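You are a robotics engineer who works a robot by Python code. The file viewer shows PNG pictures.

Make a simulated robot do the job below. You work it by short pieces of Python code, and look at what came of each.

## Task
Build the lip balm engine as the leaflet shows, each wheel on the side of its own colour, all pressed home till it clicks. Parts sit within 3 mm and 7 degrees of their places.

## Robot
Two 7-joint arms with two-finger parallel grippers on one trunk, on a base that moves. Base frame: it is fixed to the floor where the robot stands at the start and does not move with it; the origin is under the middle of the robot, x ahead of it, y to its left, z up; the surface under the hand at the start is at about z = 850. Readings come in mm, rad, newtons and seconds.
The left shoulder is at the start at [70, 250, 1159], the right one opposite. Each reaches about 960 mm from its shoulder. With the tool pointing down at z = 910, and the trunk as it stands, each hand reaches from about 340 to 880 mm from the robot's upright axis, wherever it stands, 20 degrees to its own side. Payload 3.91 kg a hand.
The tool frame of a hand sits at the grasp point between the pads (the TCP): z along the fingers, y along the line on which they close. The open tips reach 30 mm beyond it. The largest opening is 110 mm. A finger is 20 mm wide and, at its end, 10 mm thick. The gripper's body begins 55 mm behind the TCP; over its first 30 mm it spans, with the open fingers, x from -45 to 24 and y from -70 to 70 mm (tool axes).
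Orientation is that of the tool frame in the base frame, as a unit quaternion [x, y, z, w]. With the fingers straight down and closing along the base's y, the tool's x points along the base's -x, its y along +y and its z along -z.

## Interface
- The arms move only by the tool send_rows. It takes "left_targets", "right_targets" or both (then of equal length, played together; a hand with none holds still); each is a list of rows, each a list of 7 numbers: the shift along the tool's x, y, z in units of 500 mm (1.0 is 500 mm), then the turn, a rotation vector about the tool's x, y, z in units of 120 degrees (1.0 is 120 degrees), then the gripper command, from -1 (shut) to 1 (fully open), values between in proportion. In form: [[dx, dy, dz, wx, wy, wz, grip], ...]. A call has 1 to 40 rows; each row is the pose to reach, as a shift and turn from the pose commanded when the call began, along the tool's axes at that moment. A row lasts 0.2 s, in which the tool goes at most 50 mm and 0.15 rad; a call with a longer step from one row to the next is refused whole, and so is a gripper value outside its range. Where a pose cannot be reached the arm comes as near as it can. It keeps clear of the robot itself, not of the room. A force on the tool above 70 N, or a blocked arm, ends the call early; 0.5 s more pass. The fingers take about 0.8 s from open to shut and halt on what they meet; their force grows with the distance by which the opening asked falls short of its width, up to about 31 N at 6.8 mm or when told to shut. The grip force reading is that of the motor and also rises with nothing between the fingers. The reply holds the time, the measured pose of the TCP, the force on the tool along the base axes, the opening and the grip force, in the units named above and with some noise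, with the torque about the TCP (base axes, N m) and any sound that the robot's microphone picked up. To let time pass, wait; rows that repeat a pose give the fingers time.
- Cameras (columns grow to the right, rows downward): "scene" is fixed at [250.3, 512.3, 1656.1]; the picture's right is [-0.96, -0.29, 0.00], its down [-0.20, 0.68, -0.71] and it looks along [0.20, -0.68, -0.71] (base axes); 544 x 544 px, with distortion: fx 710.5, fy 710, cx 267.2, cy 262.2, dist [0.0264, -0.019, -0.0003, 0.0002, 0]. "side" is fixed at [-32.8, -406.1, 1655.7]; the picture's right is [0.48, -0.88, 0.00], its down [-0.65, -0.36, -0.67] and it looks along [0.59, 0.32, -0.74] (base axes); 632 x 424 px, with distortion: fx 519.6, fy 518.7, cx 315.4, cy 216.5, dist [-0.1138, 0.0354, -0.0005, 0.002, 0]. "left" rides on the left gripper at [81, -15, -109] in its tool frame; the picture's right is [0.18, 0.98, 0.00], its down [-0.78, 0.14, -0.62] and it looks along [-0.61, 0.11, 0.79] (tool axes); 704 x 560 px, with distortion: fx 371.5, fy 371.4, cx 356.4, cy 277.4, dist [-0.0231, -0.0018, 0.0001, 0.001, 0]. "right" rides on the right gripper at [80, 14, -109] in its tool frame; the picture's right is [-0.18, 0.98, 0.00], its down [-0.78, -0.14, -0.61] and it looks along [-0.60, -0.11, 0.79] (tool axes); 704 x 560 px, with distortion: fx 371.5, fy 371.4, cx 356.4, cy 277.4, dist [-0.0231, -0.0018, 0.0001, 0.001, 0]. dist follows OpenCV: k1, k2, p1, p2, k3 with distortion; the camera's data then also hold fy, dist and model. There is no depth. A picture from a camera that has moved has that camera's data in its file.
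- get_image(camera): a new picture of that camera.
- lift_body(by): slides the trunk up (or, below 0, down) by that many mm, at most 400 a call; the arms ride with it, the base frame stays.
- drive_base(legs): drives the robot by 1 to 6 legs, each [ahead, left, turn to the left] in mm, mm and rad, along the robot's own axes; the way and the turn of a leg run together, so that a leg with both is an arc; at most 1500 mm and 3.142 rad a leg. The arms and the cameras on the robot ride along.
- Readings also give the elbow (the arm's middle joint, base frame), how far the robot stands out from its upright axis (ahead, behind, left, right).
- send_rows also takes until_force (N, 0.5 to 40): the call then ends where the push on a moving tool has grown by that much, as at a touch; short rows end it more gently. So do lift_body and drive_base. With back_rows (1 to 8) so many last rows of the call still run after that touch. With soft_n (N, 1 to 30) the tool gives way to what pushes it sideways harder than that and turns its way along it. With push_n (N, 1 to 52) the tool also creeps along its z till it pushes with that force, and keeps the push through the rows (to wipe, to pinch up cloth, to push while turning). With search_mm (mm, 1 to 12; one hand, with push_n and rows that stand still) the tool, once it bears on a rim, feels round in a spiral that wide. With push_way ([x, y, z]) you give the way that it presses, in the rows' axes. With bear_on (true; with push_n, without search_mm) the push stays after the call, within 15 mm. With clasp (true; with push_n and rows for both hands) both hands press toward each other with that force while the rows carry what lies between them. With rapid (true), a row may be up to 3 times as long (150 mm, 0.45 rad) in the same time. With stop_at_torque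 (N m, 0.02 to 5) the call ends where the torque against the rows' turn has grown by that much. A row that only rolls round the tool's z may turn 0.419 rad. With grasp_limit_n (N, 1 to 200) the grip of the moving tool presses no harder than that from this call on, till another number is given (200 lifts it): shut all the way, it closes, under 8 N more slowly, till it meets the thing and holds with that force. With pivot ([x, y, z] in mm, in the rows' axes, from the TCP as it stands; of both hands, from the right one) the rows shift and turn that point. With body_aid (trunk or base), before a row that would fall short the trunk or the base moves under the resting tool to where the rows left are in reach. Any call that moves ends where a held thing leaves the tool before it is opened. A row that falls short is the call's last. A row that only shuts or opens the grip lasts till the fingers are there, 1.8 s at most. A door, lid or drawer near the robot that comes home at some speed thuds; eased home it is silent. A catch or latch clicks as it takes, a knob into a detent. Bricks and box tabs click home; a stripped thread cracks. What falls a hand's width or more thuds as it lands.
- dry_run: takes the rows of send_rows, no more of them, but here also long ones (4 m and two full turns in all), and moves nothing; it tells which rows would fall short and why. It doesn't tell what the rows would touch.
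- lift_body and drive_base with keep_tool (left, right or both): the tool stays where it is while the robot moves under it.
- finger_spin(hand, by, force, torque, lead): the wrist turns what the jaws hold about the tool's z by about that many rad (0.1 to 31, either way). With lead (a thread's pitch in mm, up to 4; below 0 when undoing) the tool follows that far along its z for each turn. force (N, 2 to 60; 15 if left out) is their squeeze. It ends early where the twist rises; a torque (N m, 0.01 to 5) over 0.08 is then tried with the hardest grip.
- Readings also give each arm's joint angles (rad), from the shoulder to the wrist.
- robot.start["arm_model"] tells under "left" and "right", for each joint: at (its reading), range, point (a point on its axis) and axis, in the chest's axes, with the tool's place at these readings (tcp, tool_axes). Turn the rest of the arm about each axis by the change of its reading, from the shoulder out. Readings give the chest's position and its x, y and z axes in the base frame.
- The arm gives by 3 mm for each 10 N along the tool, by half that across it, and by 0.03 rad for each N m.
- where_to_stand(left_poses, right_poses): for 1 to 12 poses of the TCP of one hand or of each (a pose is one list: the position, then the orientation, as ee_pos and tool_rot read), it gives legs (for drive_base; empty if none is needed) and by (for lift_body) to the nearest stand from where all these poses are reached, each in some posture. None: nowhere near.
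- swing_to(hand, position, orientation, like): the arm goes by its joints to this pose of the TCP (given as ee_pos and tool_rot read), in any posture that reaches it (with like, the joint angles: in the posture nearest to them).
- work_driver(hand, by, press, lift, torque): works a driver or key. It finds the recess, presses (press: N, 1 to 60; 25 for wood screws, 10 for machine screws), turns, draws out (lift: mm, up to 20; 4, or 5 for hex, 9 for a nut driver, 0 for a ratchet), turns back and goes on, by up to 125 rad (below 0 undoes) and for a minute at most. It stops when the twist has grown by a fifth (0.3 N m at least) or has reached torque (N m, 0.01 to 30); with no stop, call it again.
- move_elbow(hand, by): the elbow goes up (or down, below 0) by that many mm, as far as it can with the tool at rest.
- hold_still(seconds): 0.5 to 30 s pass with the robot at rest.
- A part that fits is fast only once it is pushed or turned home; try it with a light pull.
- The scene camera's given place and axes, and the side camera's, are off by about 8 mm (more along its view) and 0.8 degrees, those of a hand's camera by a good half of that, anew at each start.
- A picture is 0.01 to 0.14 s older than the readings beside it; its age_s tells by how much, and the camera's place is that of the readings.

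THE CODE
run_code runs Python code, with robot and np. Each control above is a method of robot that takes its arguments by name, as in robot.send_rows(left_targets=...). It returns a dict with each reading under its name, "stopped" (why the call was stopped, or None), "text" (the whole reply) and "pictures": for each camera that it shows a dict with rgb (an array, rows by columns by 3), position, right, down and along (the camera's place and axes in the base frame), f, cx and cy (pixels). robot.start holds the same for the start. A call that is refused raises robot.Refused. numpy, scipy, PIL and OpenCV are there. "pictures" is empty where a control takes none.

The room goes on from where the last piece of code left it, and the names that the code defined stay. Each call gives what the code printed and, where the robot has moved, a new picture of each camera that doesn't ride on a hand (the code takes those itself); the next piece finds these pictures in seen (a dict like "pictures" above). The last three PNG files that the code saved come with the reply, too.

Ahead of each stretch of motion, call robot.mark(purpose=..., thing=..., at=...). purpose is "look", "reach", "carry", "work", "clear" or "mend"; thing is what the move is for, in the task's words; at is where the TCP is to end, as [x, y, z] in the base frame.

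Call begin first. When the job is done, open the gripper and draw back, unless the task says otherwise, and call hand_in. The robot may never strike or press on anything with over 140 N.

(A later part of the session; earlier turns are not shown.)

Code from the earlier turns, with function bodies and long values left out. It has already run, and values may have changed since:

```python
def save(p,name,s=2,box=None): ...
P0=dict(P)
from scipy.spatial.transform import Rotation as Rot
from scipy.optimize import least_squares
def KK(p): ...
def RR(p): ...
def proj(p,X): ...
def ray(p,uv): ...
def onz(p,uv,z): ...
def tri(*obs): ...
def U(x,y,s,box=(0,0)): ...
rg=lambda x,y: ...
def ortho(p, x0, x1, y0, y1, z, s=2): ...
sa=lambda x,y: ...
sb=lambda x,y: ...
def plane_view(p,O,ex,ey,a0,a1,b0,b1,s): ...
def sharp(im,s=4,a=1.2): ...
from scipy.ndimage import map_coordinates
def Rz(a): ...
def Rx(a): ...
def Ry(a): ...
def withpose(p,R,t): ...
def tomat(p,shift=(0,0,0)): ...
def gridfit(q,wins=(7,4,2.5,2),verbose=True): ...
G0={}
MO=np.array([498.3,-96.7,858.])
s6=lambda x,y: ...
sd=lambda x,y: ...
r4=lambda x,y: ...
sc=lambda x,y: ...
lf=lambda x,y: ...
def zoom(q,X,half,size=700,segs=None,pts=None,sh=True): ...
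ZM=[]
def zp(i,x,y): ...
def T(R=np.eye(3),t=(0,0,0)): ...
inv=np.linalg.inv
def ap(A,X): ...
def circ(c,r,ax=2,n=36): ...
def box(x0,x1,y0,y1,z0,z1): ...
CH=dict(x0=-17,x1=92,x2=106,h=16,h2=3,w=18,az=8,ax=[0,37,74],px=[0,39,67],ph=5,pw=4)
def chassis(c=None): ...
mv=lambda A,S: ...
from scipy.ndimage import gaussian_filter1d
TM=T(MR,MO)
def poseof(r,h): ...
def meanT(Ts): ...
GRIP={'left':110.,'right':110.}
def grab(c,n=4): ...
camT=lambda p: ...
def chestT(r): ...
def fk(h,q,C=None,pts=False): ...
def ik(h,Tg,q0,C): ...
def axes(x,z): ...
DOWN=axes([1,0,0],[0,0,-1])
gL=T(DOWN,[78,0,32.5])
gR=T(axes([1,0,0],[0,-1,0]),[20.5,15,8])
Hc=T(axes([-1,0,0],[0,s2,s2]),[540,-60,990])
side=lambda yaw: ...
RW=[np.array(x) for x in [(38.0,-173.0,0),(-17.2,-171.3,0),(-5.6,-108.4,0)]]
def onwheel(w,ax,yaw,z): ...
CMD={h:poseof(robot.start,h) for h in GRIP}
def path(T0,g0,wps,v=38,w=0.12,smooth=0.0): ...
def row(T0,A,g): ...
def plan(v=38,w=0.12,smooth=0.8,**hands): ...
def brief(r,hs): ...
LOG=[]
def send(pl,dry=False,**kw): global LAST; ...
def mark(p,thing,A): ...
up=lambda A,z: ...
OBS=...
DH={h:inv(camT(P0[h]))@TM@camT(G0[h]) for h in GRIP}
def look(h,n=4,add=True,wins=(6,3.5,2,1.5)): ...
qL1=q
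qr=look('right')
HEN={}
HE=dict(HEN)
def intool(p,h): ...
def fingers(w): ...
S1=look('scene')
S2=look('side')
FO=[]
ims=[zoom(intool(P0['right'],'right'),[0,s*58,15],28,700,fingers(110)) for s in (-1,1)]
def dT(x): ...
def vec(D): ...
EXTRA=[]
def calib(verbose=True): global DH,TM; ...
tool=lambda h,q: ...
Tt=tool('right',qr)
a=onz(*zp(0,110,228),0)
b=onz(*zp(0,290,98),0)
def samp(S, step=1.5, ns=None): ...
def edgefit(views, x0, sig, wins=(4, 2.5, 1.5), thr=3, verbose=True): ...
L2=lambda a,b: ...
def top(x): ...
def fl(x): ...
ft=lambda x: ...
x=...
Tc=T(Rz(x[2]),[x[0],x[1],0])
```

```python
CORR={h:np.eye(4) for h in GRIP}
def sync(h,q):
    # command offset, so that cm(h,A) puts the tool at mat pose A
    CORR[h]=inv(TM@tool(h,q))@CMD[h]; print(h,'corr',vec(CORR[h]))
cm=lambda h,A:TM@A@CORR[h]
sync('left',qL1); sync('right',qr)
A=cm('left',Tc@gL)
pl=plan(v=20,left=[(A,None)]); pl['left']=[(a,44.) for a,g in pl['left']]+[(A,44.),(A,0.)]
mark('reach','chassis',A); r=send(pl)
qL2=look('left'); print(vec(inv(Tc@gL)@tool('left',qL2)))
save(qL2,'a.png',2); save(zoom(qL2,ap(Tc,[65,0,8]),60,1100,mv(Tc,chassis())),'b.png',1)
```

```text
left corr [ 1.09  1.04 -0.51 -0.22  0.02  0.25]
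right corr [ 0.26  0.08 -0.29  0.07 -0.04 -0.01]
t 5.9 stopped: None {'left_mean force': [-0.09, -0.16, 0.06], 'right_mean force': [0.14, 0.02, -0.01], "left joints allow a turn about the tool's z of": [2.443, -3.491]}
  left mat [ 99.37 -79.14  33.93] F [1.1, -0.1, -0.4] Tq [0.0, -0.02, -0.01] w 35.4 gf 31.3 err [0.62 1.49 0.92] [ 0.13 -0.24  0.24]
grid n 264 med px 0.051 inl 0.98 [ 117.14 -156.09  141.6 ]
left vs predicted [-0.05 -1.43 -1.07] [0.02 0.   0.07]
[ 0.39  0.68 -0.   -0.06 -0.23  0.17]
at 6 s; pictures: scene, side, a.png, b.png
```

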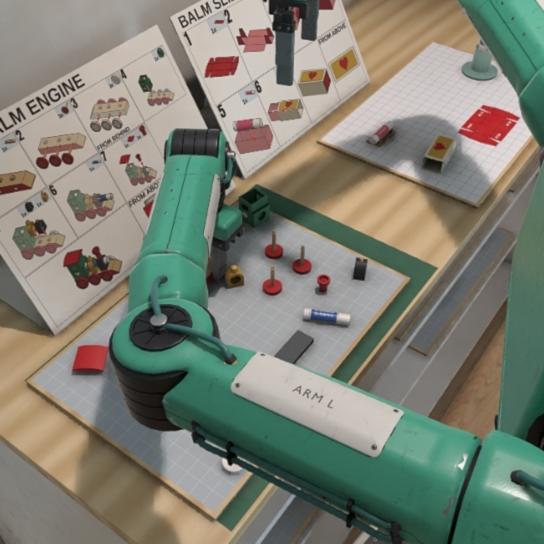

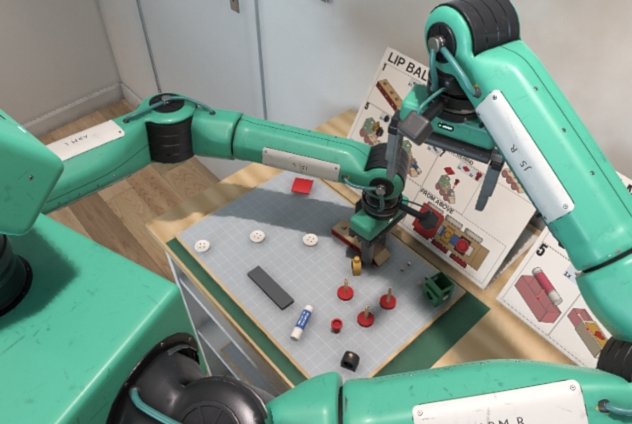

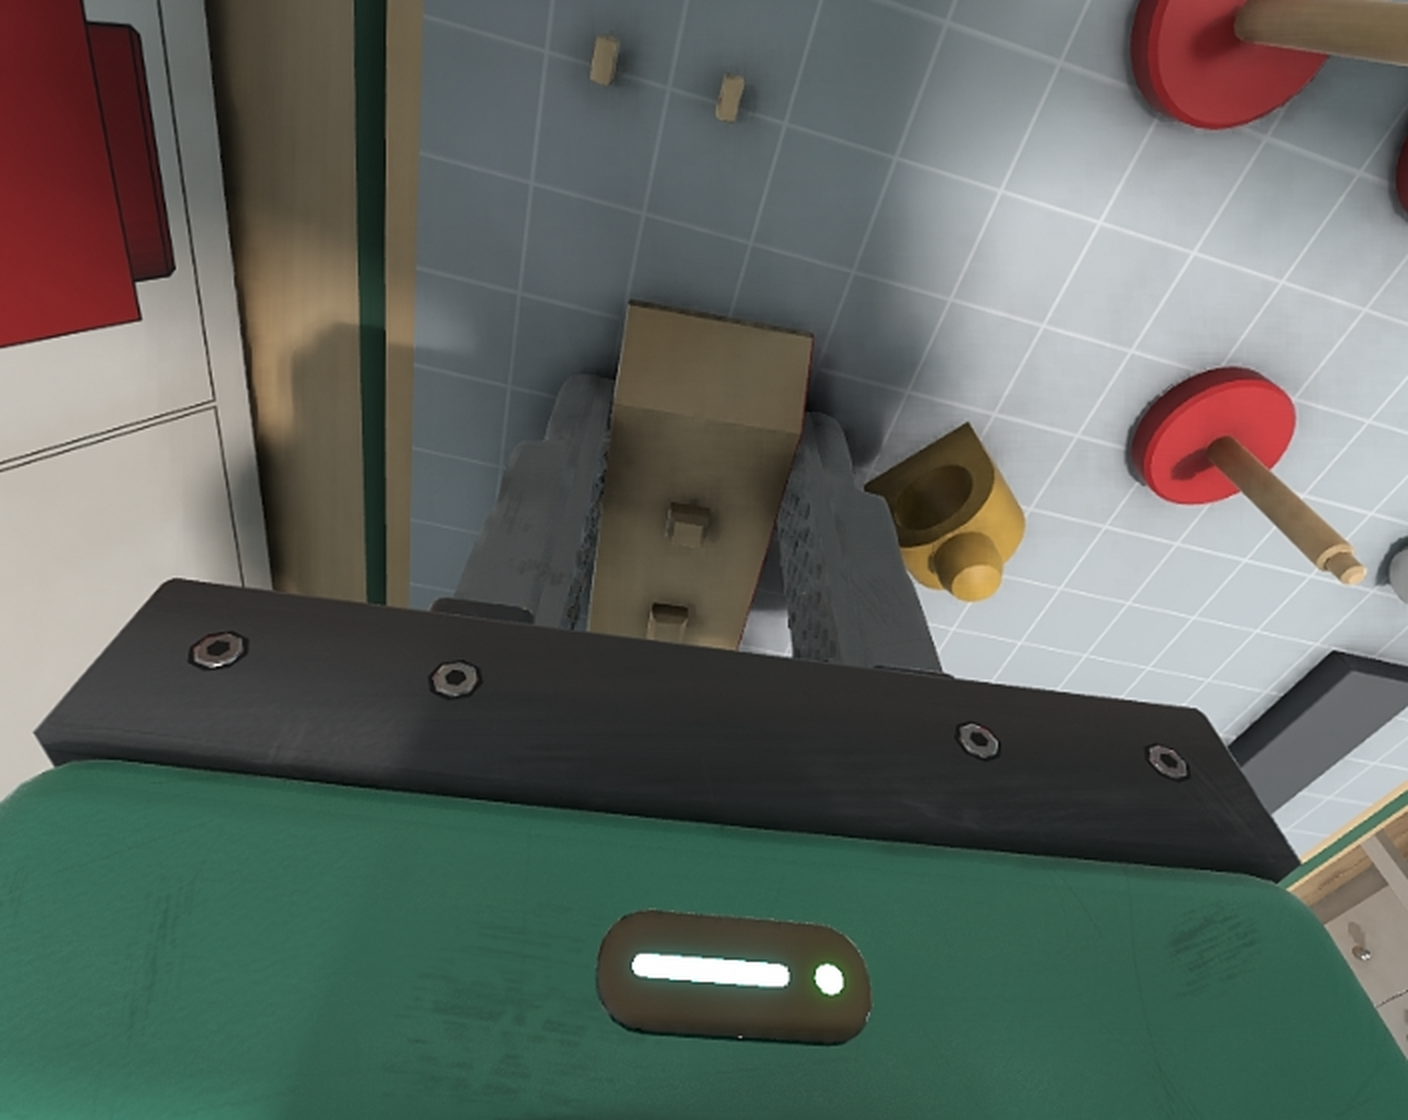

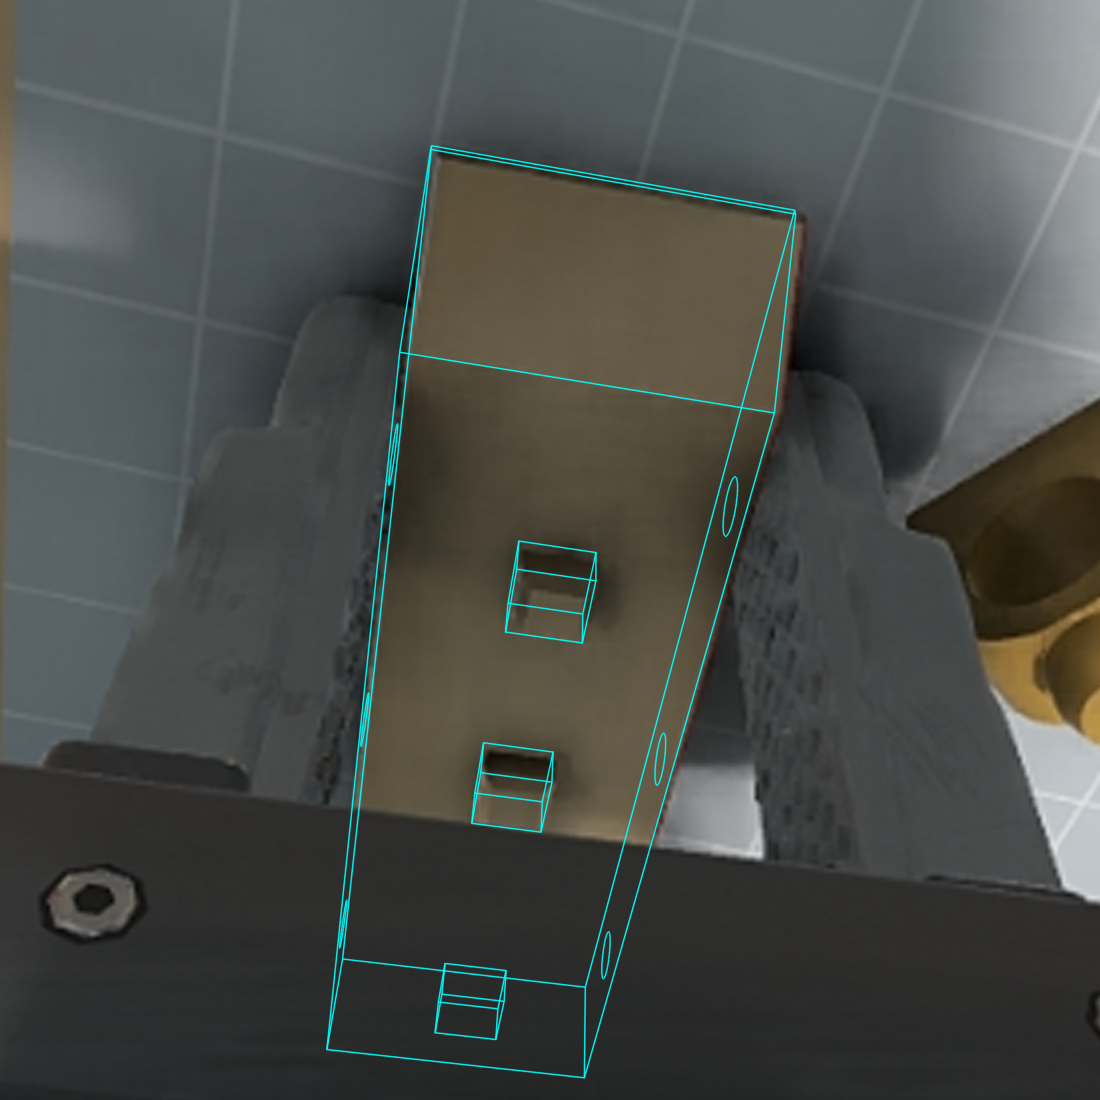

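```python
calib()
def cyl_sil(q,c,r,z0,z1):
    d=q['position'][:2]-np.array(c[:2]); a=np.arctan2(d[1],d[0]); b=np.arccos(min(1,r/np.linalg.norm(d)))
    return [L2([c[0]+r*np.cos(a+s*b),c[1]+r*np.sin(a+s*b),z0],[c[0]+r*np.cos(a+s*b),c[1]+r*np.sin(a+s*b),z1]) for s in (-1,1)]
def arc(q,c,r,z,a0,a1,n=24):
    d=q['position'][:2]-np.array(c[:2]); a=np.arctan2(d[1],d[0])+np.radians(np.linspace(a0,a1,n)); return np.c_[c[0]+r*np.cos(a),c[1]+r*np.sin(a),np.full(n,z)]
def wf(q): return lambda x:[arc(q,x,x[2],x[3],100,260),arc(q,x,x[2],x[4],-80,80)]+cyl_sil(q,x,x[5],25,41)
for i in range(3):
    V=[qL1,qL2,G0['scene'],G0['side'],G0['right']]
    x,E=edgefit([(q,wf(q)) for q in V],[*RW[i][:2],15,6.3,.7,3],[3,3,.3,.5,.3,.3],wins=(2.5,1.5)); RW[i]=np.r_[x[:2],0]
ZM.clear()
w=RW[2]; S=[circ(w+[0,0,z],r) for z,r in [(0,15),(7,15),(7,3),(44,3),(44,2.2),(49,2.2)]]
save(np.hstack([zoom(q,w+[0,0,25],27,750,S) for q in (qL1,qL2)]),'a.png',1)
def bx(x0,x1,y0,y1,z0,z1,st=5):
    g=np.stack(np.meshgrid(*[np.linspace(a,b,max(2,int((b-a)/st)+1)) for a,b in [(x0,x1),(y0,y1),(z0,z1)]],indexing='ij'),-1)
    m=np.ones(g.shape[:3],bool); m[1:-1,1:-1,1:-1]=False; return g[m]
def cloud(h,w,fing=True):
    cy=-15 if h=='left' else 15
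    B=[bx(-45,24,-62,62,-105,-55),bx(-45,45,-45,45,-230,-105,8),bx(62,112,cy-25,cy+25,-150,-95),bx(30,80,cy-15,cy+15,-145,-115)]
    if fing: B+=[bx(-10,10,w/2,w/2+10,8,30,3),bx(-10,10,-w/2-10,-w/2,8,30,3),bx(-12,12,w/2,w/2+16,-55,8,3),bx(-12,12,-w/2-16,-w/2,-55,8,3)]
    return np.vstack(B)
from scipy.spatial import cKDTree
def gap(AL,wl,AR,wr,f=True): return cKDTree(ap(AL,cloud('left',wl,f))).query(ap(AR,cloud('right',wr,f)))[0].min()
def merge(*parts):
    # parts: (plan, first row); hands hold still outside their rows
    n=max(s+len(L) for p,s in parts for L in p.values()); out={}
    for p,s in parts:
        for h,L in p.items(): out[h]=[(CMD[h],GRIP[h])]*s+L+[L[-1]]*(n-s-len(L))
    return out
def gaps(pl,wl=None,wr=None):
    n=len(next(iter(pl.values()))); g=lambda h:pl.get(h,[(CMD[h],GRIP[h])]*n)
    print('gaps',[int(gap(a,wl or ga,b,wr or gb)) for (a,ga),(b,gb) in zip(g('left'),g('right'))])
sync('left',qL2); sync('right',qr)
gLa=inv(Tc)@tool('left',qL2); gLa[1,3]=0; print(gLa)
Hm=inv(TM)@Hc; print(Hm)
print('final gap',gap(Hc@gLa,36,Hc@gR,34),gap(Hc@gLa,36,Hc@gR,34,False))
pL=plan(left=[(up(CMD['left'],70),None),(cm('left',Hm@gLa),None)])
pR=plan(right=[(cm('right',Hm@gR@T(t=[0,0,-55])),36)])
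pl=merge((pL,0),(pR,len(pL['left'])-len(pR['right'])+2)); gaps(pl,36); send(pl,dry=True)
```

```text
x [ 2.13  3.01  1.99 -0.24  0.24 -0.09 -2.28 -1.59 -4.55 -0.35 -0.44 -0.05  2.13  0.25 -1.53  0.07 -0.26  0.59  0.03] rms 0.695308357098132
sd [0.28 0.41 0.81 0.08 0.09 0.08 0.37 0.45 0.79 0.1  0.11 0.09 0.4  0.41 0.85 0.07 0.1  0.22 0.49]
fit [  37.93 -172.84   14.94    6.73    0.9     3.  ] sd [0.04 0.04 0.05 0.16 0.14 0.04] n [29, 30, 64, 60, 64] med 0.10
fit [ -17.15 -171.38   14.96    6.79    0.85    2.96] sd [0.05 0.03 0.05 0.15 0.11 0.03] n [60, 7, 63, 57, 64] med 0.12
fit [  -5.5  -108.4    14.93    6.89    0.86    2.94] sd [0.05 0.03 0.05 0.11 0.11 0.02] n [54, 61, 64, 61, 64] med 0.11
left corr [ 1.07  0.34 -0.26 -0.17  0.26  0.1 ]
right corr [ 0.43 -0.13 -0.06  0.07 -0.04 -0.  ]
[[ 1.   -0.   -0.   78.29]
 [-0.   -1.   -0.    0.  ]
 [-0.    0.   -1.   32.35]
 [ 0.    0.    0.    1.  ]]
[[ -0.94   0.23  -0.23  25.26]
 [ -0.33  -0.67   0.67  47.5 ]
 [  0.     0.71   0.71 133.53]
 [  0.     0.     0.     1.  ]]
final gap 19.124054398492362 19.124054398492362
gaps [61, 44, 38, 51, 54, 45, 46, 65, 92, 108, 113, 100, 85, 77, 69, 56, 39, 37]
every row is in reach
at 6 s; pictures: scene, side, a.png
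```

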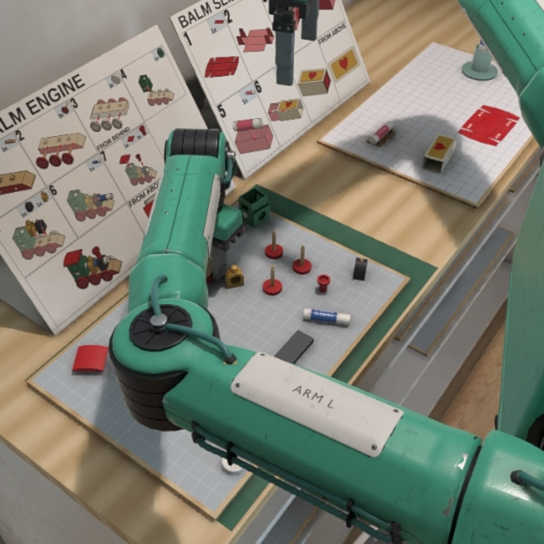

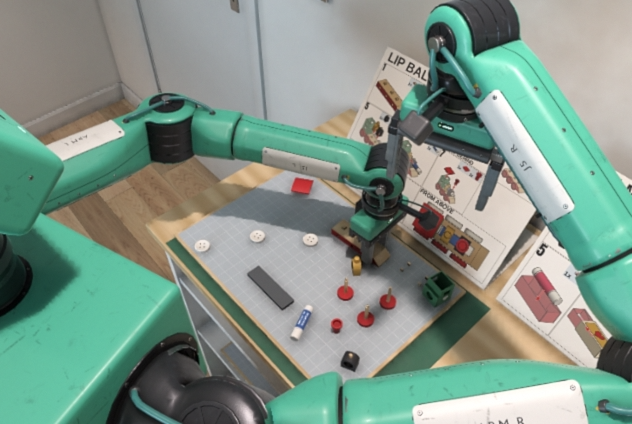

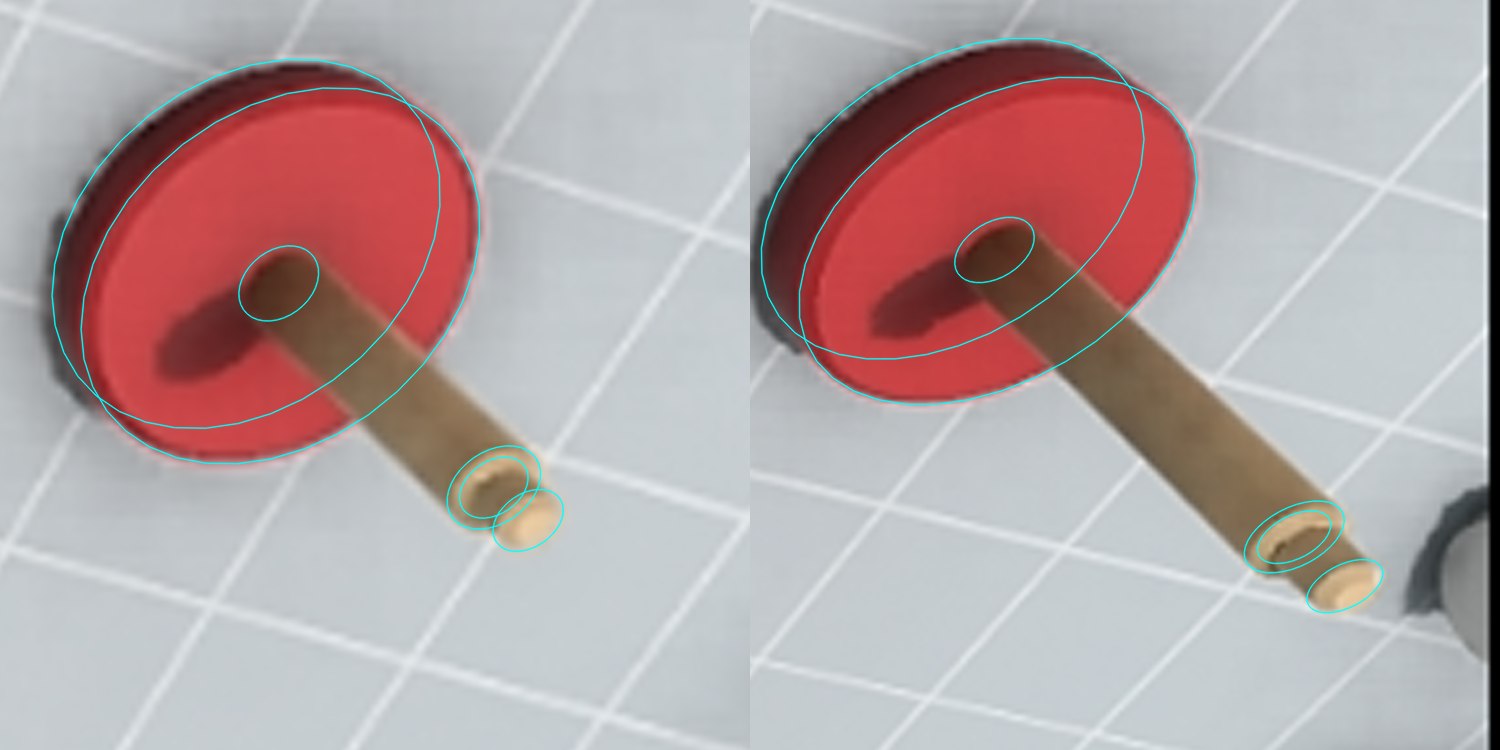

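```python
mark('carry','chassis',pl['left'][-1][0]); r=send(pl)
qL3=look('left'); qR3=look('right'); calib()
Tc=tool('left',qL3)@inv(gLa); print(vec(inv(Hm)@Tc)); print(vec(inv(Tc@gR)@tool('right',qR3)))
save(np.hstack([qL3['rgb'],qR3['rgb']]),'a.png',1.3); ZM.clear(); save(zoom(qR3,ap(Tc,[45,10,8]),60,1100,mv(Tc,chassis())),'b.png',1)
```

```text
t 7.0 stopped: stopped in row 4 (left hand): the held thing left the tool; the commanded pose is now the measured one {"left joints allow a turn about the tool's z of": [2.443, -3.491], "right joints allow a turn about the tool's z of": [5.236, -0.873], 'stopped in row 4 (left hand)': 'the held thing left the tool; the commanded pose is now the measured one'}
  left mat [ 81.85 -65.96 107.13] F [-0.4, 0.1, 1.1] Tq [0.0, -0.02, 0.0] w 0.0 gf 24.2 err [  95.16 -149.1   -49.22] [33.73 26.1  63.39]
  right mat [  32.95 -213.71  354.13] F [-0.2, 0.1, -0.1] Tq [-0.04, -0.03, -0.01] w 110.1 gf 0.1 err [ -58.37 -205.02  165.5 ] [-44.81   0.1    0.17]
grid n 592 med px 0.063 inl 0.95 [  80.92 -137.59  221.58]
left vs predicted [ 0.49 -0.52 -1.46] [-0.08  0.02 -0.08]
grid n 807 med px 0.068 inl 0.99 [ -51.05 -231.06  466.78]
right vs predicted [ 0.18 -0.27  0.73] [-0.03 -0.04 -0.01]
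x [ 2.15  2.91  2.16 -0.25  0.23 -0.1  -2.22 -1.6  -4.63 -0.36 -0.46 -0.05  2.09  0.45 -1.54  0.05 -0.26  0.57  0.04] rms 0.6932696556708142
sd [0.25 0.39 0.77 0.07 0.08 0.07 0.32 0.42 0.76 0.09 0.09 0.08 0.36 0.34 0.81 0.07 0.1  0.2  0.49]
[-48.14  -3.71 -83.81 -33.82  26.2   63.27]
[221.75 264.93  36.93  72.88 -51.51  51.47]
at 7 s; pictures: scene, side, a.png, b.png
```

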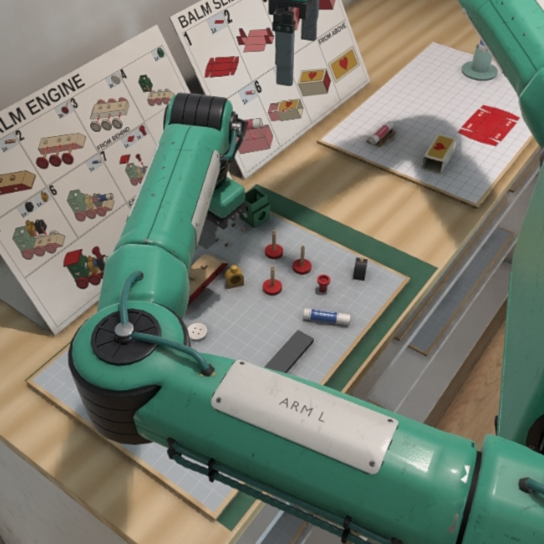

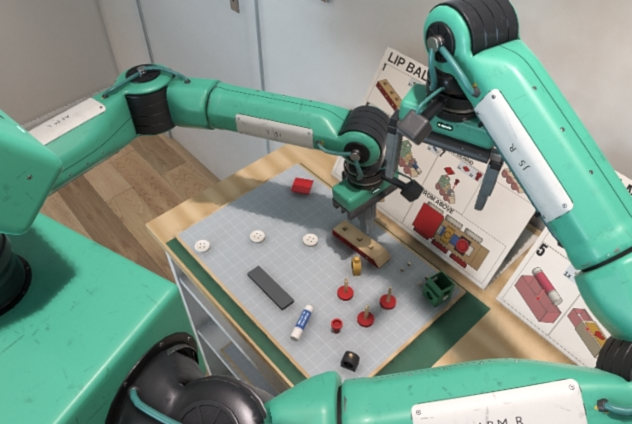

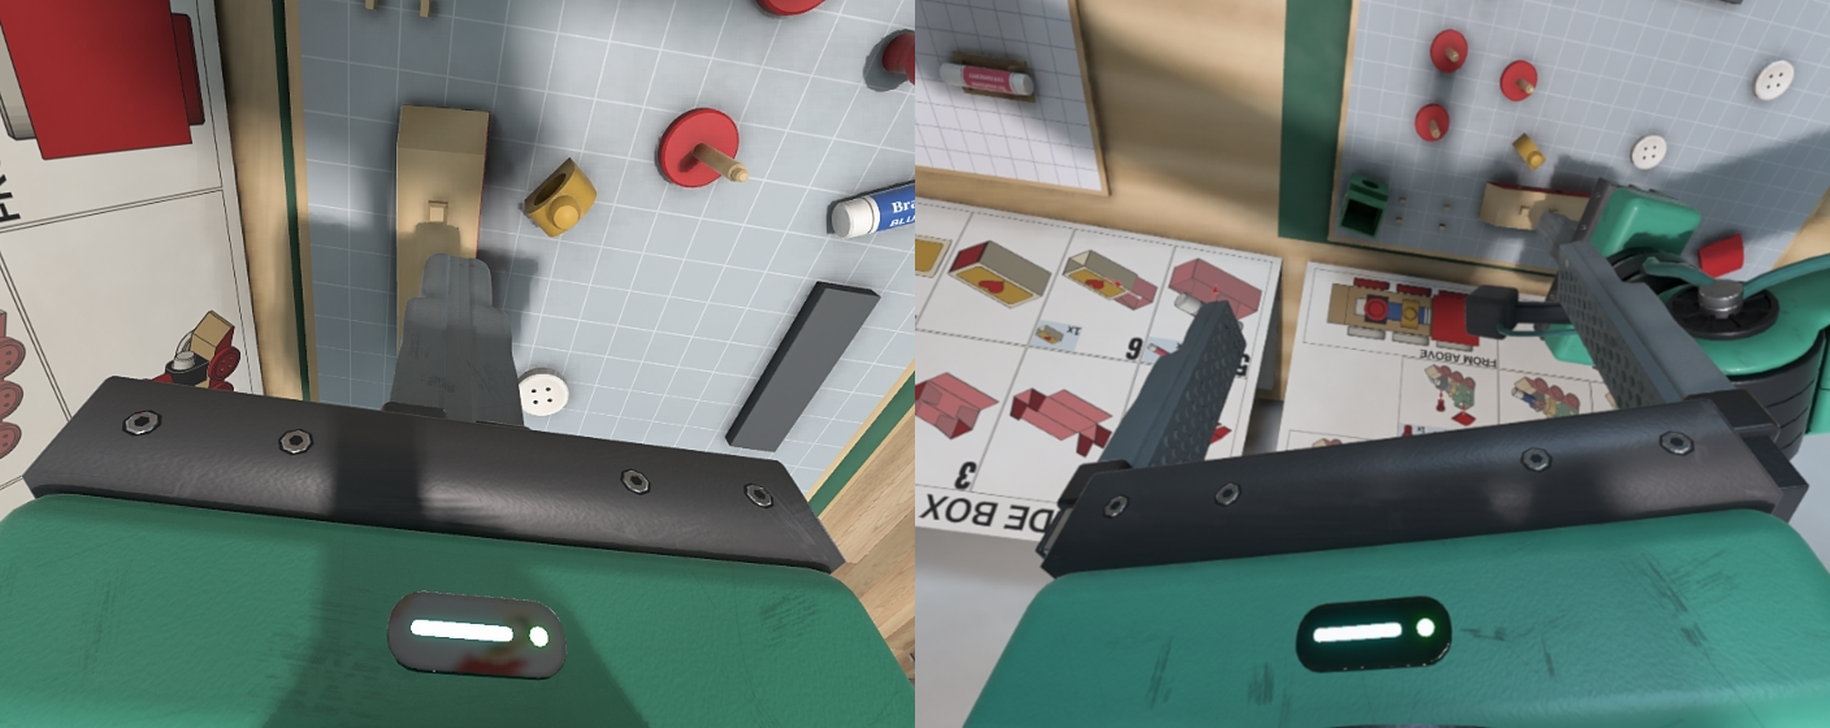

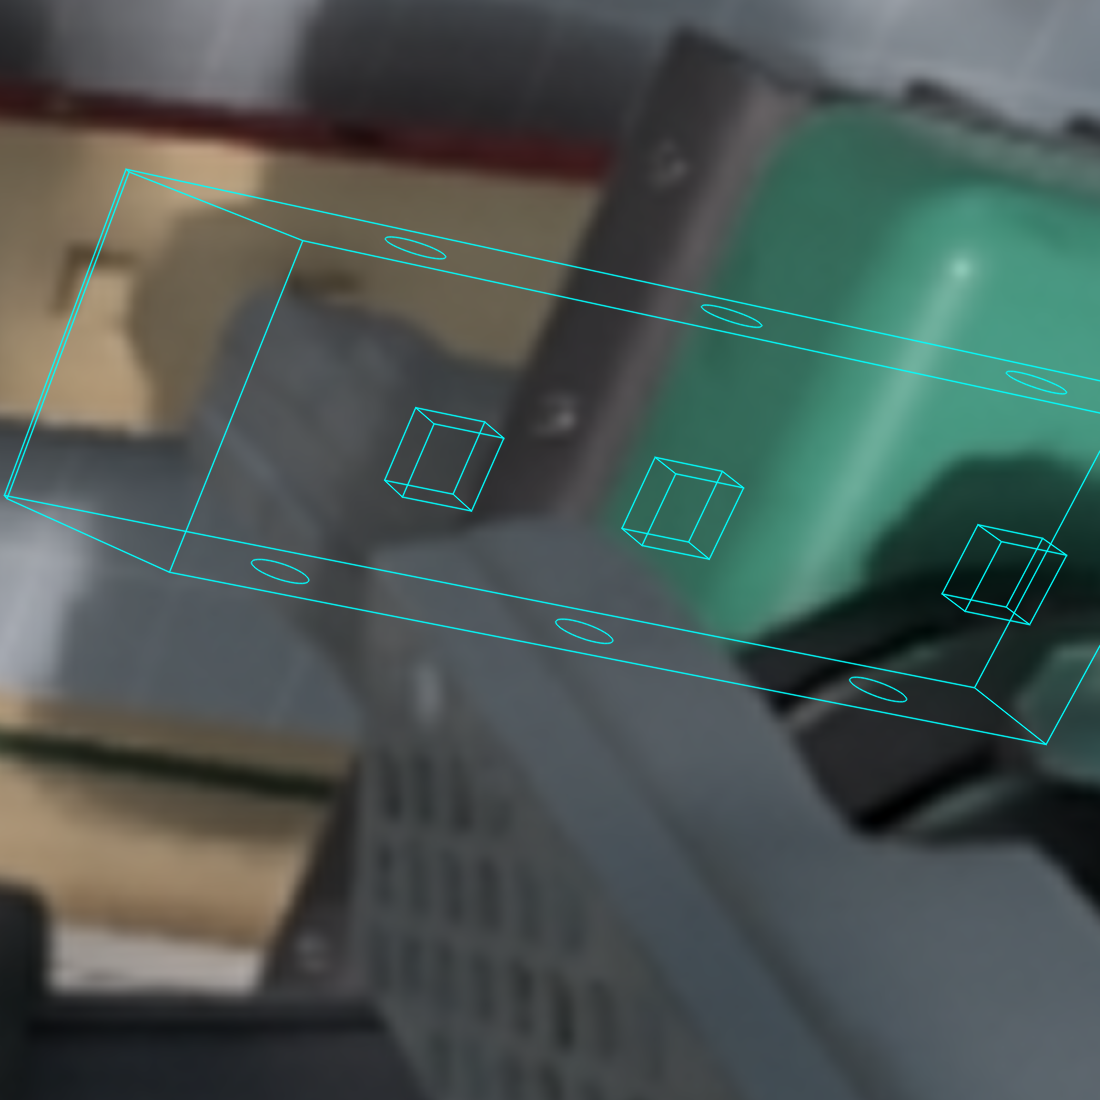

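```python
print([g for a,g in pl['left']]); print([a[:3,3].round(1).tolist() for a,g in pl['left'][:5]]); print(r['text']); print(LOG[-2]['text'])
S1=look('scene');S2=look('side')
def f2(x):
    A=T(Rz(x[2]),[x[0],x[1],0]); return mv(A,[L2([55,-18.1,15.7],[88,-18.1,15.7]),L2([20,18.1,15.7],[88,18.1,15.7]),L2([103.9,-17,0],[103.9,17,0])])
def f3(x):
    A=T(Rz(x[2]),[x[0],x[1],0]); return mv(A,[L2([-17,-18.1,15.7],[88,-18.1,15.7]),L2([-17.7,-17,15.7],[-17.7,17,15.7])])
x,E=edgefit([(qL3,f2),(S2,f3)],[93.4,-1.8,-85.4],[5,5,5],wins=(8,4,2))
Tc=T(Rz(x[2]),[x[0],x[1],0])
ZM.clear(); save(np.hstack([zoom(q,ap(Tc,[45,0,8]),70,800,mv(Tc,chassis())) for q in (qL3,S2)]),'b.png',1)
```

```text
[0.0, 0.0, 0.0, 0.0, 0.0, 0.0, 0.0, 0.0, 0.0, 0.0, 0.0, 0.0, 0.0, 0.0, 0.0, 0.0, 0.0, 0.0]
[[567.3, -205.8, 907.2], [566.7, -204.9, 941.4], [562.3, -197.9, 960.3], [554.4, -185.4, 965.5], [546.3, -172.5, 969.7]]
t: 7.0
left_ee_pos: [555.8, -185.8, 963.6]
left_tool_rot: [-0.553, 0.832, -0.047, 0.0]
left_ft_force: [-0.4, 0.1, 1.1]
left_wrist_torque: [0.0, -0.02, 0.0]
left_width: 0.0
left_grasp_force: 24.2
left_joint angles: [1.546, -0.093, -1.546, 1.328, -1.646, 1.506, -0.546]
left_elbow: [463.7, 193.1, 1149.6]
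right_ee_pos: [460.7, -309.0, 1210.6]
right_tool_rot: [-0.001, 1.0, 0.001, -0.001]
right_ft_force: [-0.2, 0.1, -0.1]
right_wrist_torque: [-0.04, -0.03, -0.01]
right_width: 110.1
right_grasp_force: 0.1
right_joint angles: [1.918, 1.042, -1.297, 1.969, -1.155, 2.012, -2.096]
right_elbow: [272.9, -585.1, 1237.7]
left joints allow a turn about the tool's z of: [2.443, -3.491]
right joints allow a turn about the tool's z of: [5.236, -0.873]
trunk travel left (down, up): [-593.0, 347.0]
robot x, y, heading: [-1.3, 1.8, 0.002]
stands out: [614.0, 290.0, 313.0, 666.0]
chest position: [3.7, -1.3, 1158.2]
chest axes: [[1.0, -0.0001, -0.0038], [0.0001, 1.0, 0.0011], [0.0038, -0.0011, 1.0]]
stopped in row 4 (left hand): the held thing left the tool; the commanded pose is now the measured one
t: 5.9
left_ee_pos: [567.9, -204.3, 890.0]
left_tool_rot: [-0.61, 0.792, 0.001, 0.001]
left_ft_force: [1.1, -0.1, -0.4]
left_mean force: [-0.09, -0.16, 0.06]
left_wrist_torque: [0.0, -0.02, -0.01]
left_width: 35.4
left_grasp_force: 31.3
left_joint angles: [1.454, -0.201, -1.621, 1.119, -1.667, 1.497, -0.503]
left_elbow: [457.1, 150.5, 1112.4]
right_ee_pos: [459.7, -310.7, 1209.8]
right_tool_rot: [-0.001, 1.0, 0.001, -0.001]
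right_ft_force: [-0.1, -0.5, 0.8]
right_mean force: [0.14, 0.02, -0.01]
right_wrist_torque: [0.0, -0.04, 0.03]
right_width: 110.1
right_grasp_force: 0.0
right_joint angles: [1.918, 1.042, -1.297, 1.969, -1.155, 2.012, -2.096]
right_elbow: [272.9, -585.1, 1237.7]
left joints allow a turn about the tool's z of: [2.443, -3.491]
trunk travel left (down, up): [-594.0, 346.0]
robot x, y, heading: [-1.3, 1.8, 0.002]
stands out: [628.0, 290.0, 318.0, 667.0]
chest position: [4.7, -2.9, 1157.9]
chest axes: [[1.0, 0.0, -0.0039], [0.0, 1.0, 0.0021], [0.0039, -0.0021, 1.0]]
fit [ 93.57  -4.67 -86.81] sd [0.08 0.05 0.08] n [89, 90] med 0.10
at 7 s; pictures: b.png
```

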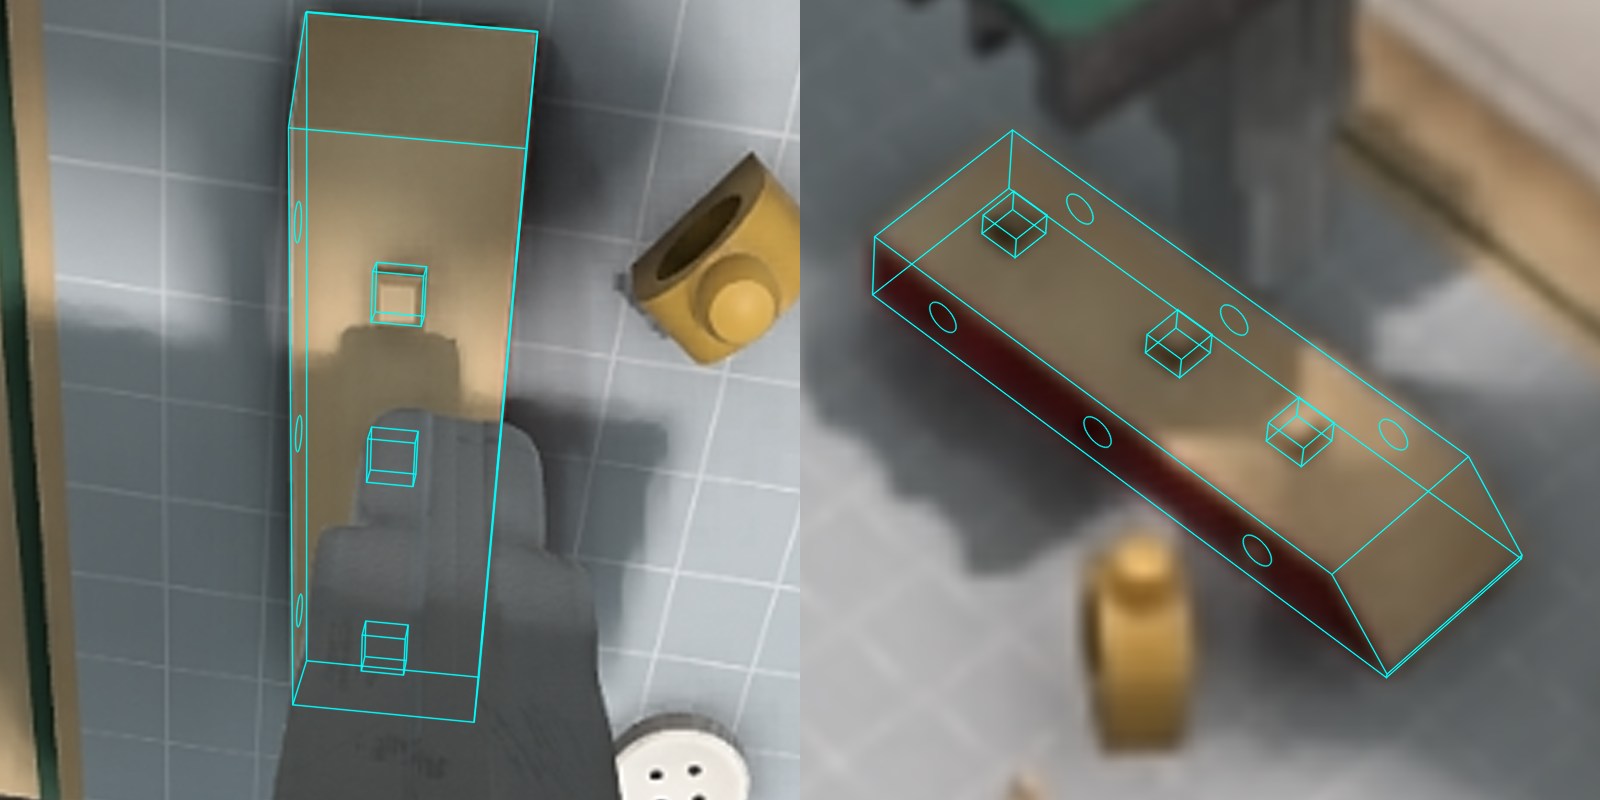

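```python
CH.update(x0=-17.7,h=15.8,px=[0,38,66])
sync('left',qL3); sync('right',qR3)
gL=T(DOWN,[52,0,31.5]); A=cm('left',Tc@gL)
pl=plan(v=18,left=[(up(A,45),None),(up(A,20),None)]); pl['left']=[(a,47.) for a,g in pl['left']]
mark('mend','chassis',A); r=send(pl)
q=look('left'); sync('left',q); print(vec(inv(Tc@gL)@tool('left',q)))
A=cm('left',Tc@gL)
pl=plan(v=12,left=[(A,None)]); pl['left']+=[(A,0.)]
r=send(pl)
qL4=look('left'); gLa=inv(Tc)@tool('left',qL4); print(vec(inv(gL)@gLa)); gLa[1,3]=0
mark('carry','chassis',up(A,25)); r=send(plan(v=8,left=[(up(A,25),None)]))
qL5=look('left'); Tc2=tool('left',qL5)@inv(gLa)
S2=look('side')
ZM.clear(); save(np.hstack([zoom(q,ap(Tc2,[55,0,8]),70,800,mv(Tc2,chassis())) for q in (qL5,S2)]),'b.png',1)
```

```text
left corr [-0.08  0.5   0.82 -0.03  0.19  0.01]
right corr [-0.68  0.53  0.3  -0.04  0.08  0.02]
t 8.3 stopped: None {"left joints allow a turn about the tool's z of": [2.443, -3.491]}
  left mat [ 97.31 -58.49  51.74] F [0.1, -0.2, 0.4] Tq [0.01, 0.0, 0.02] w 47.5 gf 0.0 err [ 0.62 -2.29  1.07] [ 0.12  0.17 -0.08]
grid n 331 med px 0.059 inl 0.91 [ 113.4  -133.88  160.83]
left vs predicted [-0.34 -0.42 -0.62] [ 0.08 -0.05  0.14]
left corr [-1.34  1.53  0.79  0.13  0.18 -0.2 ]
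[  1.26  -1.02 -19.96  -0.16   0.01   0.21]
t 10.3 stopped: None {"left joints allow a turn about the tool's z of": [2.443, -3.491]}
  left mat [ 95.73 -54.59  32.14] F [-0.4, 0.9, 1.0] Tq [-0.02, 0.0, 0.0] w 35.2 gf 31.2 err [1.06 0.42 1.43] [ 0.28 -0.01 -0.04]
grid n 282 med px 0.056 inl 0.87 [ 111.63 -132.08  140.91]
left vs predicted [-0.42 -0.67  0.47] [ 0.08 -0.05 -0.02]
[-0.75  0.48 -0.1   0.12 -0.08 -0.08]
t 11.6 stopped: None {"left joints allow a turn about the tool's z of": [2.443, -3.491]}
  left mat [ 95.68 -55.67  56.94] F [-0.5, 0.1, -0.7] Tq [0.01, -0.04, 0.0] w 35.2 gf 31.2 err [ 0.66 -0.58  1.23] [ 0.28 -0.01 -0.04]
grid n 342 med px 0.054 inl 0.90 [ 111.82 -132.63  165.37]
left vs predicted [-0.99 -1.49 -0.16] [-0.    0.03  0.01]
at 12 s; pictures: scene, side, b.png
```

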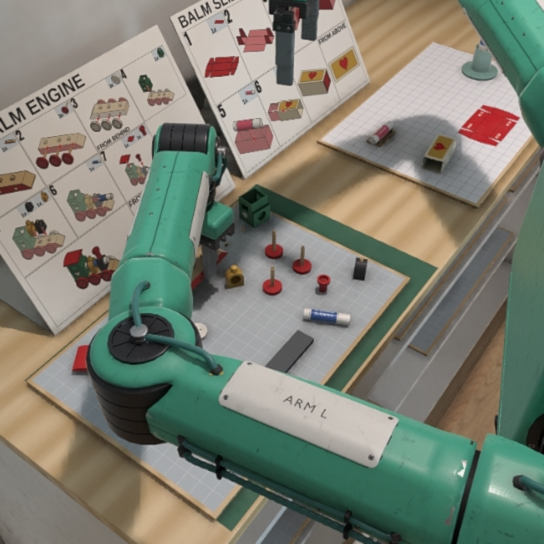

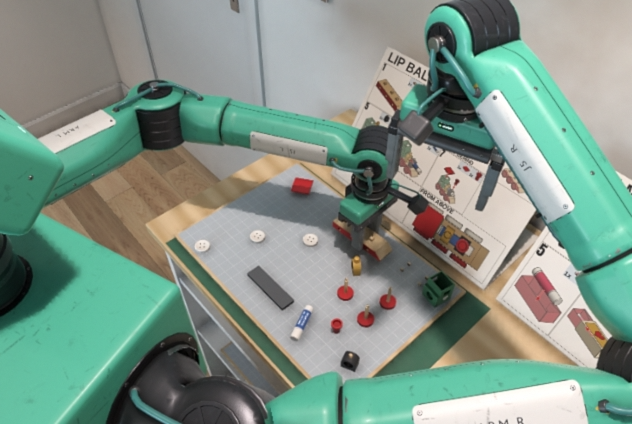

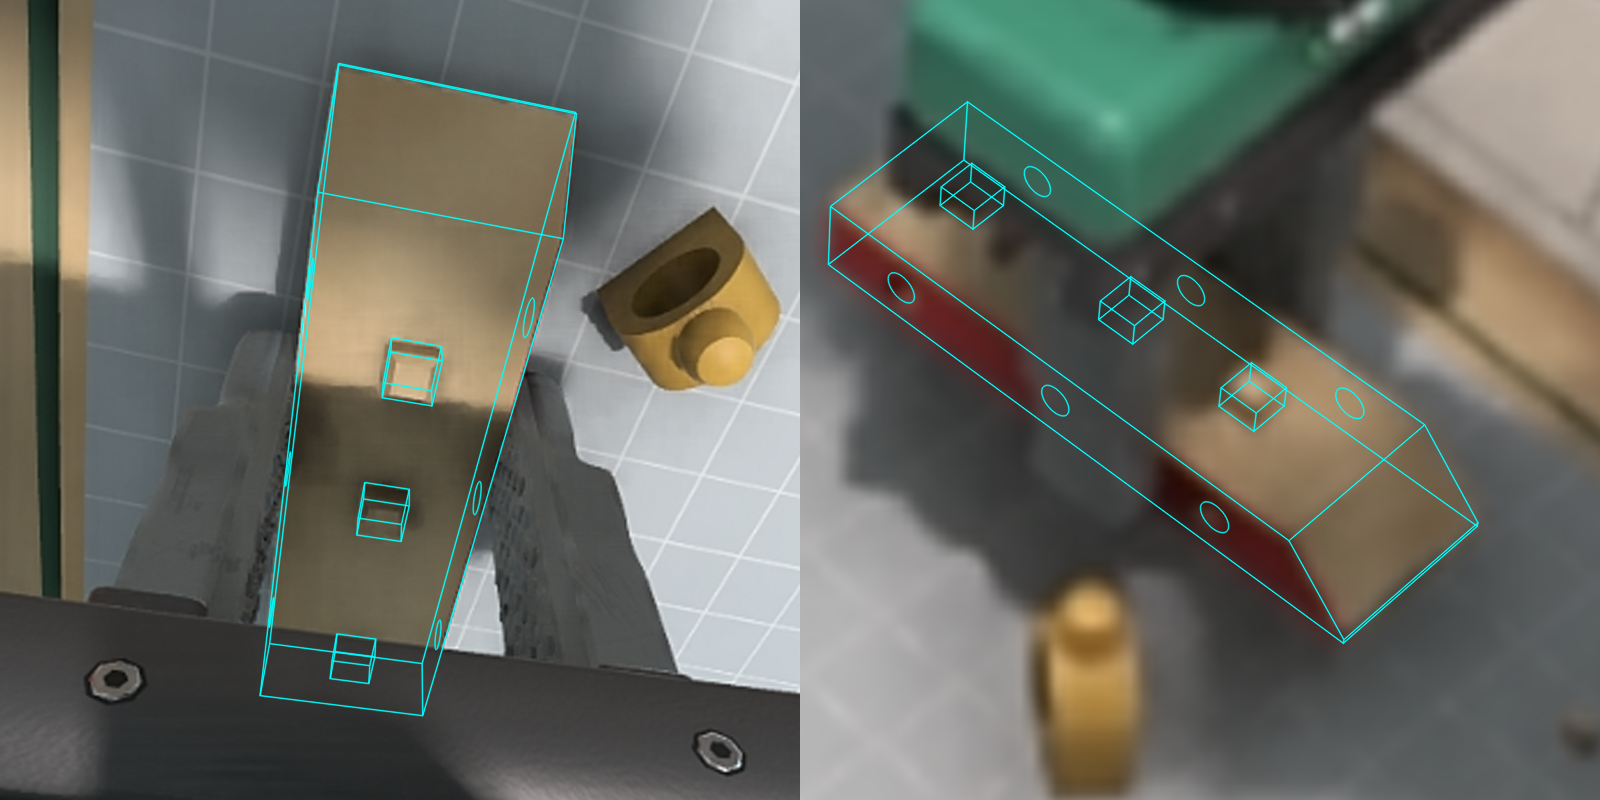

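```python
calib(False); sync('left',qL5); sync('right',qR3)
Hm[:3,3]=[5,40,115]
print('final gap',gap(Hm@gLa,36,Hm@gR,34),gap(Hm@gLa,36,Hm@gR,34,False))
pL=plan(v=25,w=.11,left=[(up(CMD['left'],45),None),(cm('left',Hm@gLa),None)])
pR=plan(right=[(cm('right',Hm@gR@T(t=[0,0,-50])),32)])
pl=merge((pL,0),(pR,len(pL['left'])-len(pR['right'])+2)); gaps(pl,36); send(pl,dry=True)
mark('carry','chassis',pl['left'][-1][0]); r=send(pl)
qL6=look('left'); qR6=look('right'); calib()
Tc=tool('left',qL6)@inv(gLa); print(vec(inv(Hm)@Tc)); print(vec(inv(Tc@gR)@tool('right',qR6)))
save(np.hstack([qL6['rgb'],qR6['rgb']]),'a.png',1.3); ZM.clear(); save(zoom(qR6,ap(Tc,[45,10,8]),60,1100,mv(Tc,chassis())),'b.png',1)
```

```text
left corr [-0.8   1.34  0.44  0.02  0.31 -0.1 ]
right corr [-0.47  0.33  0.39 -0.04  0.09  0.02]
final gap 6.756489860977784 18.647554475351708
gaps [88, 82, 85, 76, 77, 77, 88, 107, 129, 152, 158, 151, 130, 108, 90, 78, 51, 19, 8]
every row is in reach
t 16.4 stopped: None {"left joints allow a turn about the tool's z of": [1.222, -4.712], "right joints allow a turn about the tool's z of": [5.934, -0.873]}
  left mat [-48.93  44.85 137.16] F [0.5, -0.5, 0.1] Tq [0.0, -0.01, -0.04] w 35.2 gf 30.7 err [ 1.17 -0.54  1.07] [0.23 0.05 0.52]
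  right mat [ -2.44  -6.02 168.66] F [-0.7, 1.1, -0.9] Tq [-0.01, 0.0, -0.01] w 33.4 gf 0.1 err [-2.24 -1.16  2.08] [-0.22  0.07 -0.1 ]
grid n 527 med px 0.055 inl 0.95 [-145.02   84.5   222.08]
left vs predicted [ 0.21  0.35 -0.58] [-0.11 -0.01  0.07]
grid n 627 med px 0.073 inl 0.98 [ -58.35 -100.75  255.66]
right vs predicted [ 0.92 -1.84 -1.07] [ 0.05  0.06 -0.01]
x [ 2.22  3.27  1.59 -0.24  0.21 -0.08 -2.3  -1.21 -5.23 -0.34 -0.44 -0.05  2.18  0.75 -0.73  0.05 -0.25  0.64 -0.42] rms 0.7143735267229517
sd [0.2  0.33 0.53 0.05 0.06 0.06 0.28 0.37 0.56 0.08 0.08 0.07 0.27 0.27 0.57 0.06 0.1  0.16 0.48]
[-1.27 -1.72 -1.11 -0.14 -0.05  0.4 ]
[  3.19   1.19 -52.04   0.26  -0.36  -0.23]
at 16 s; pictures: scene, side, a.png, b.png
```

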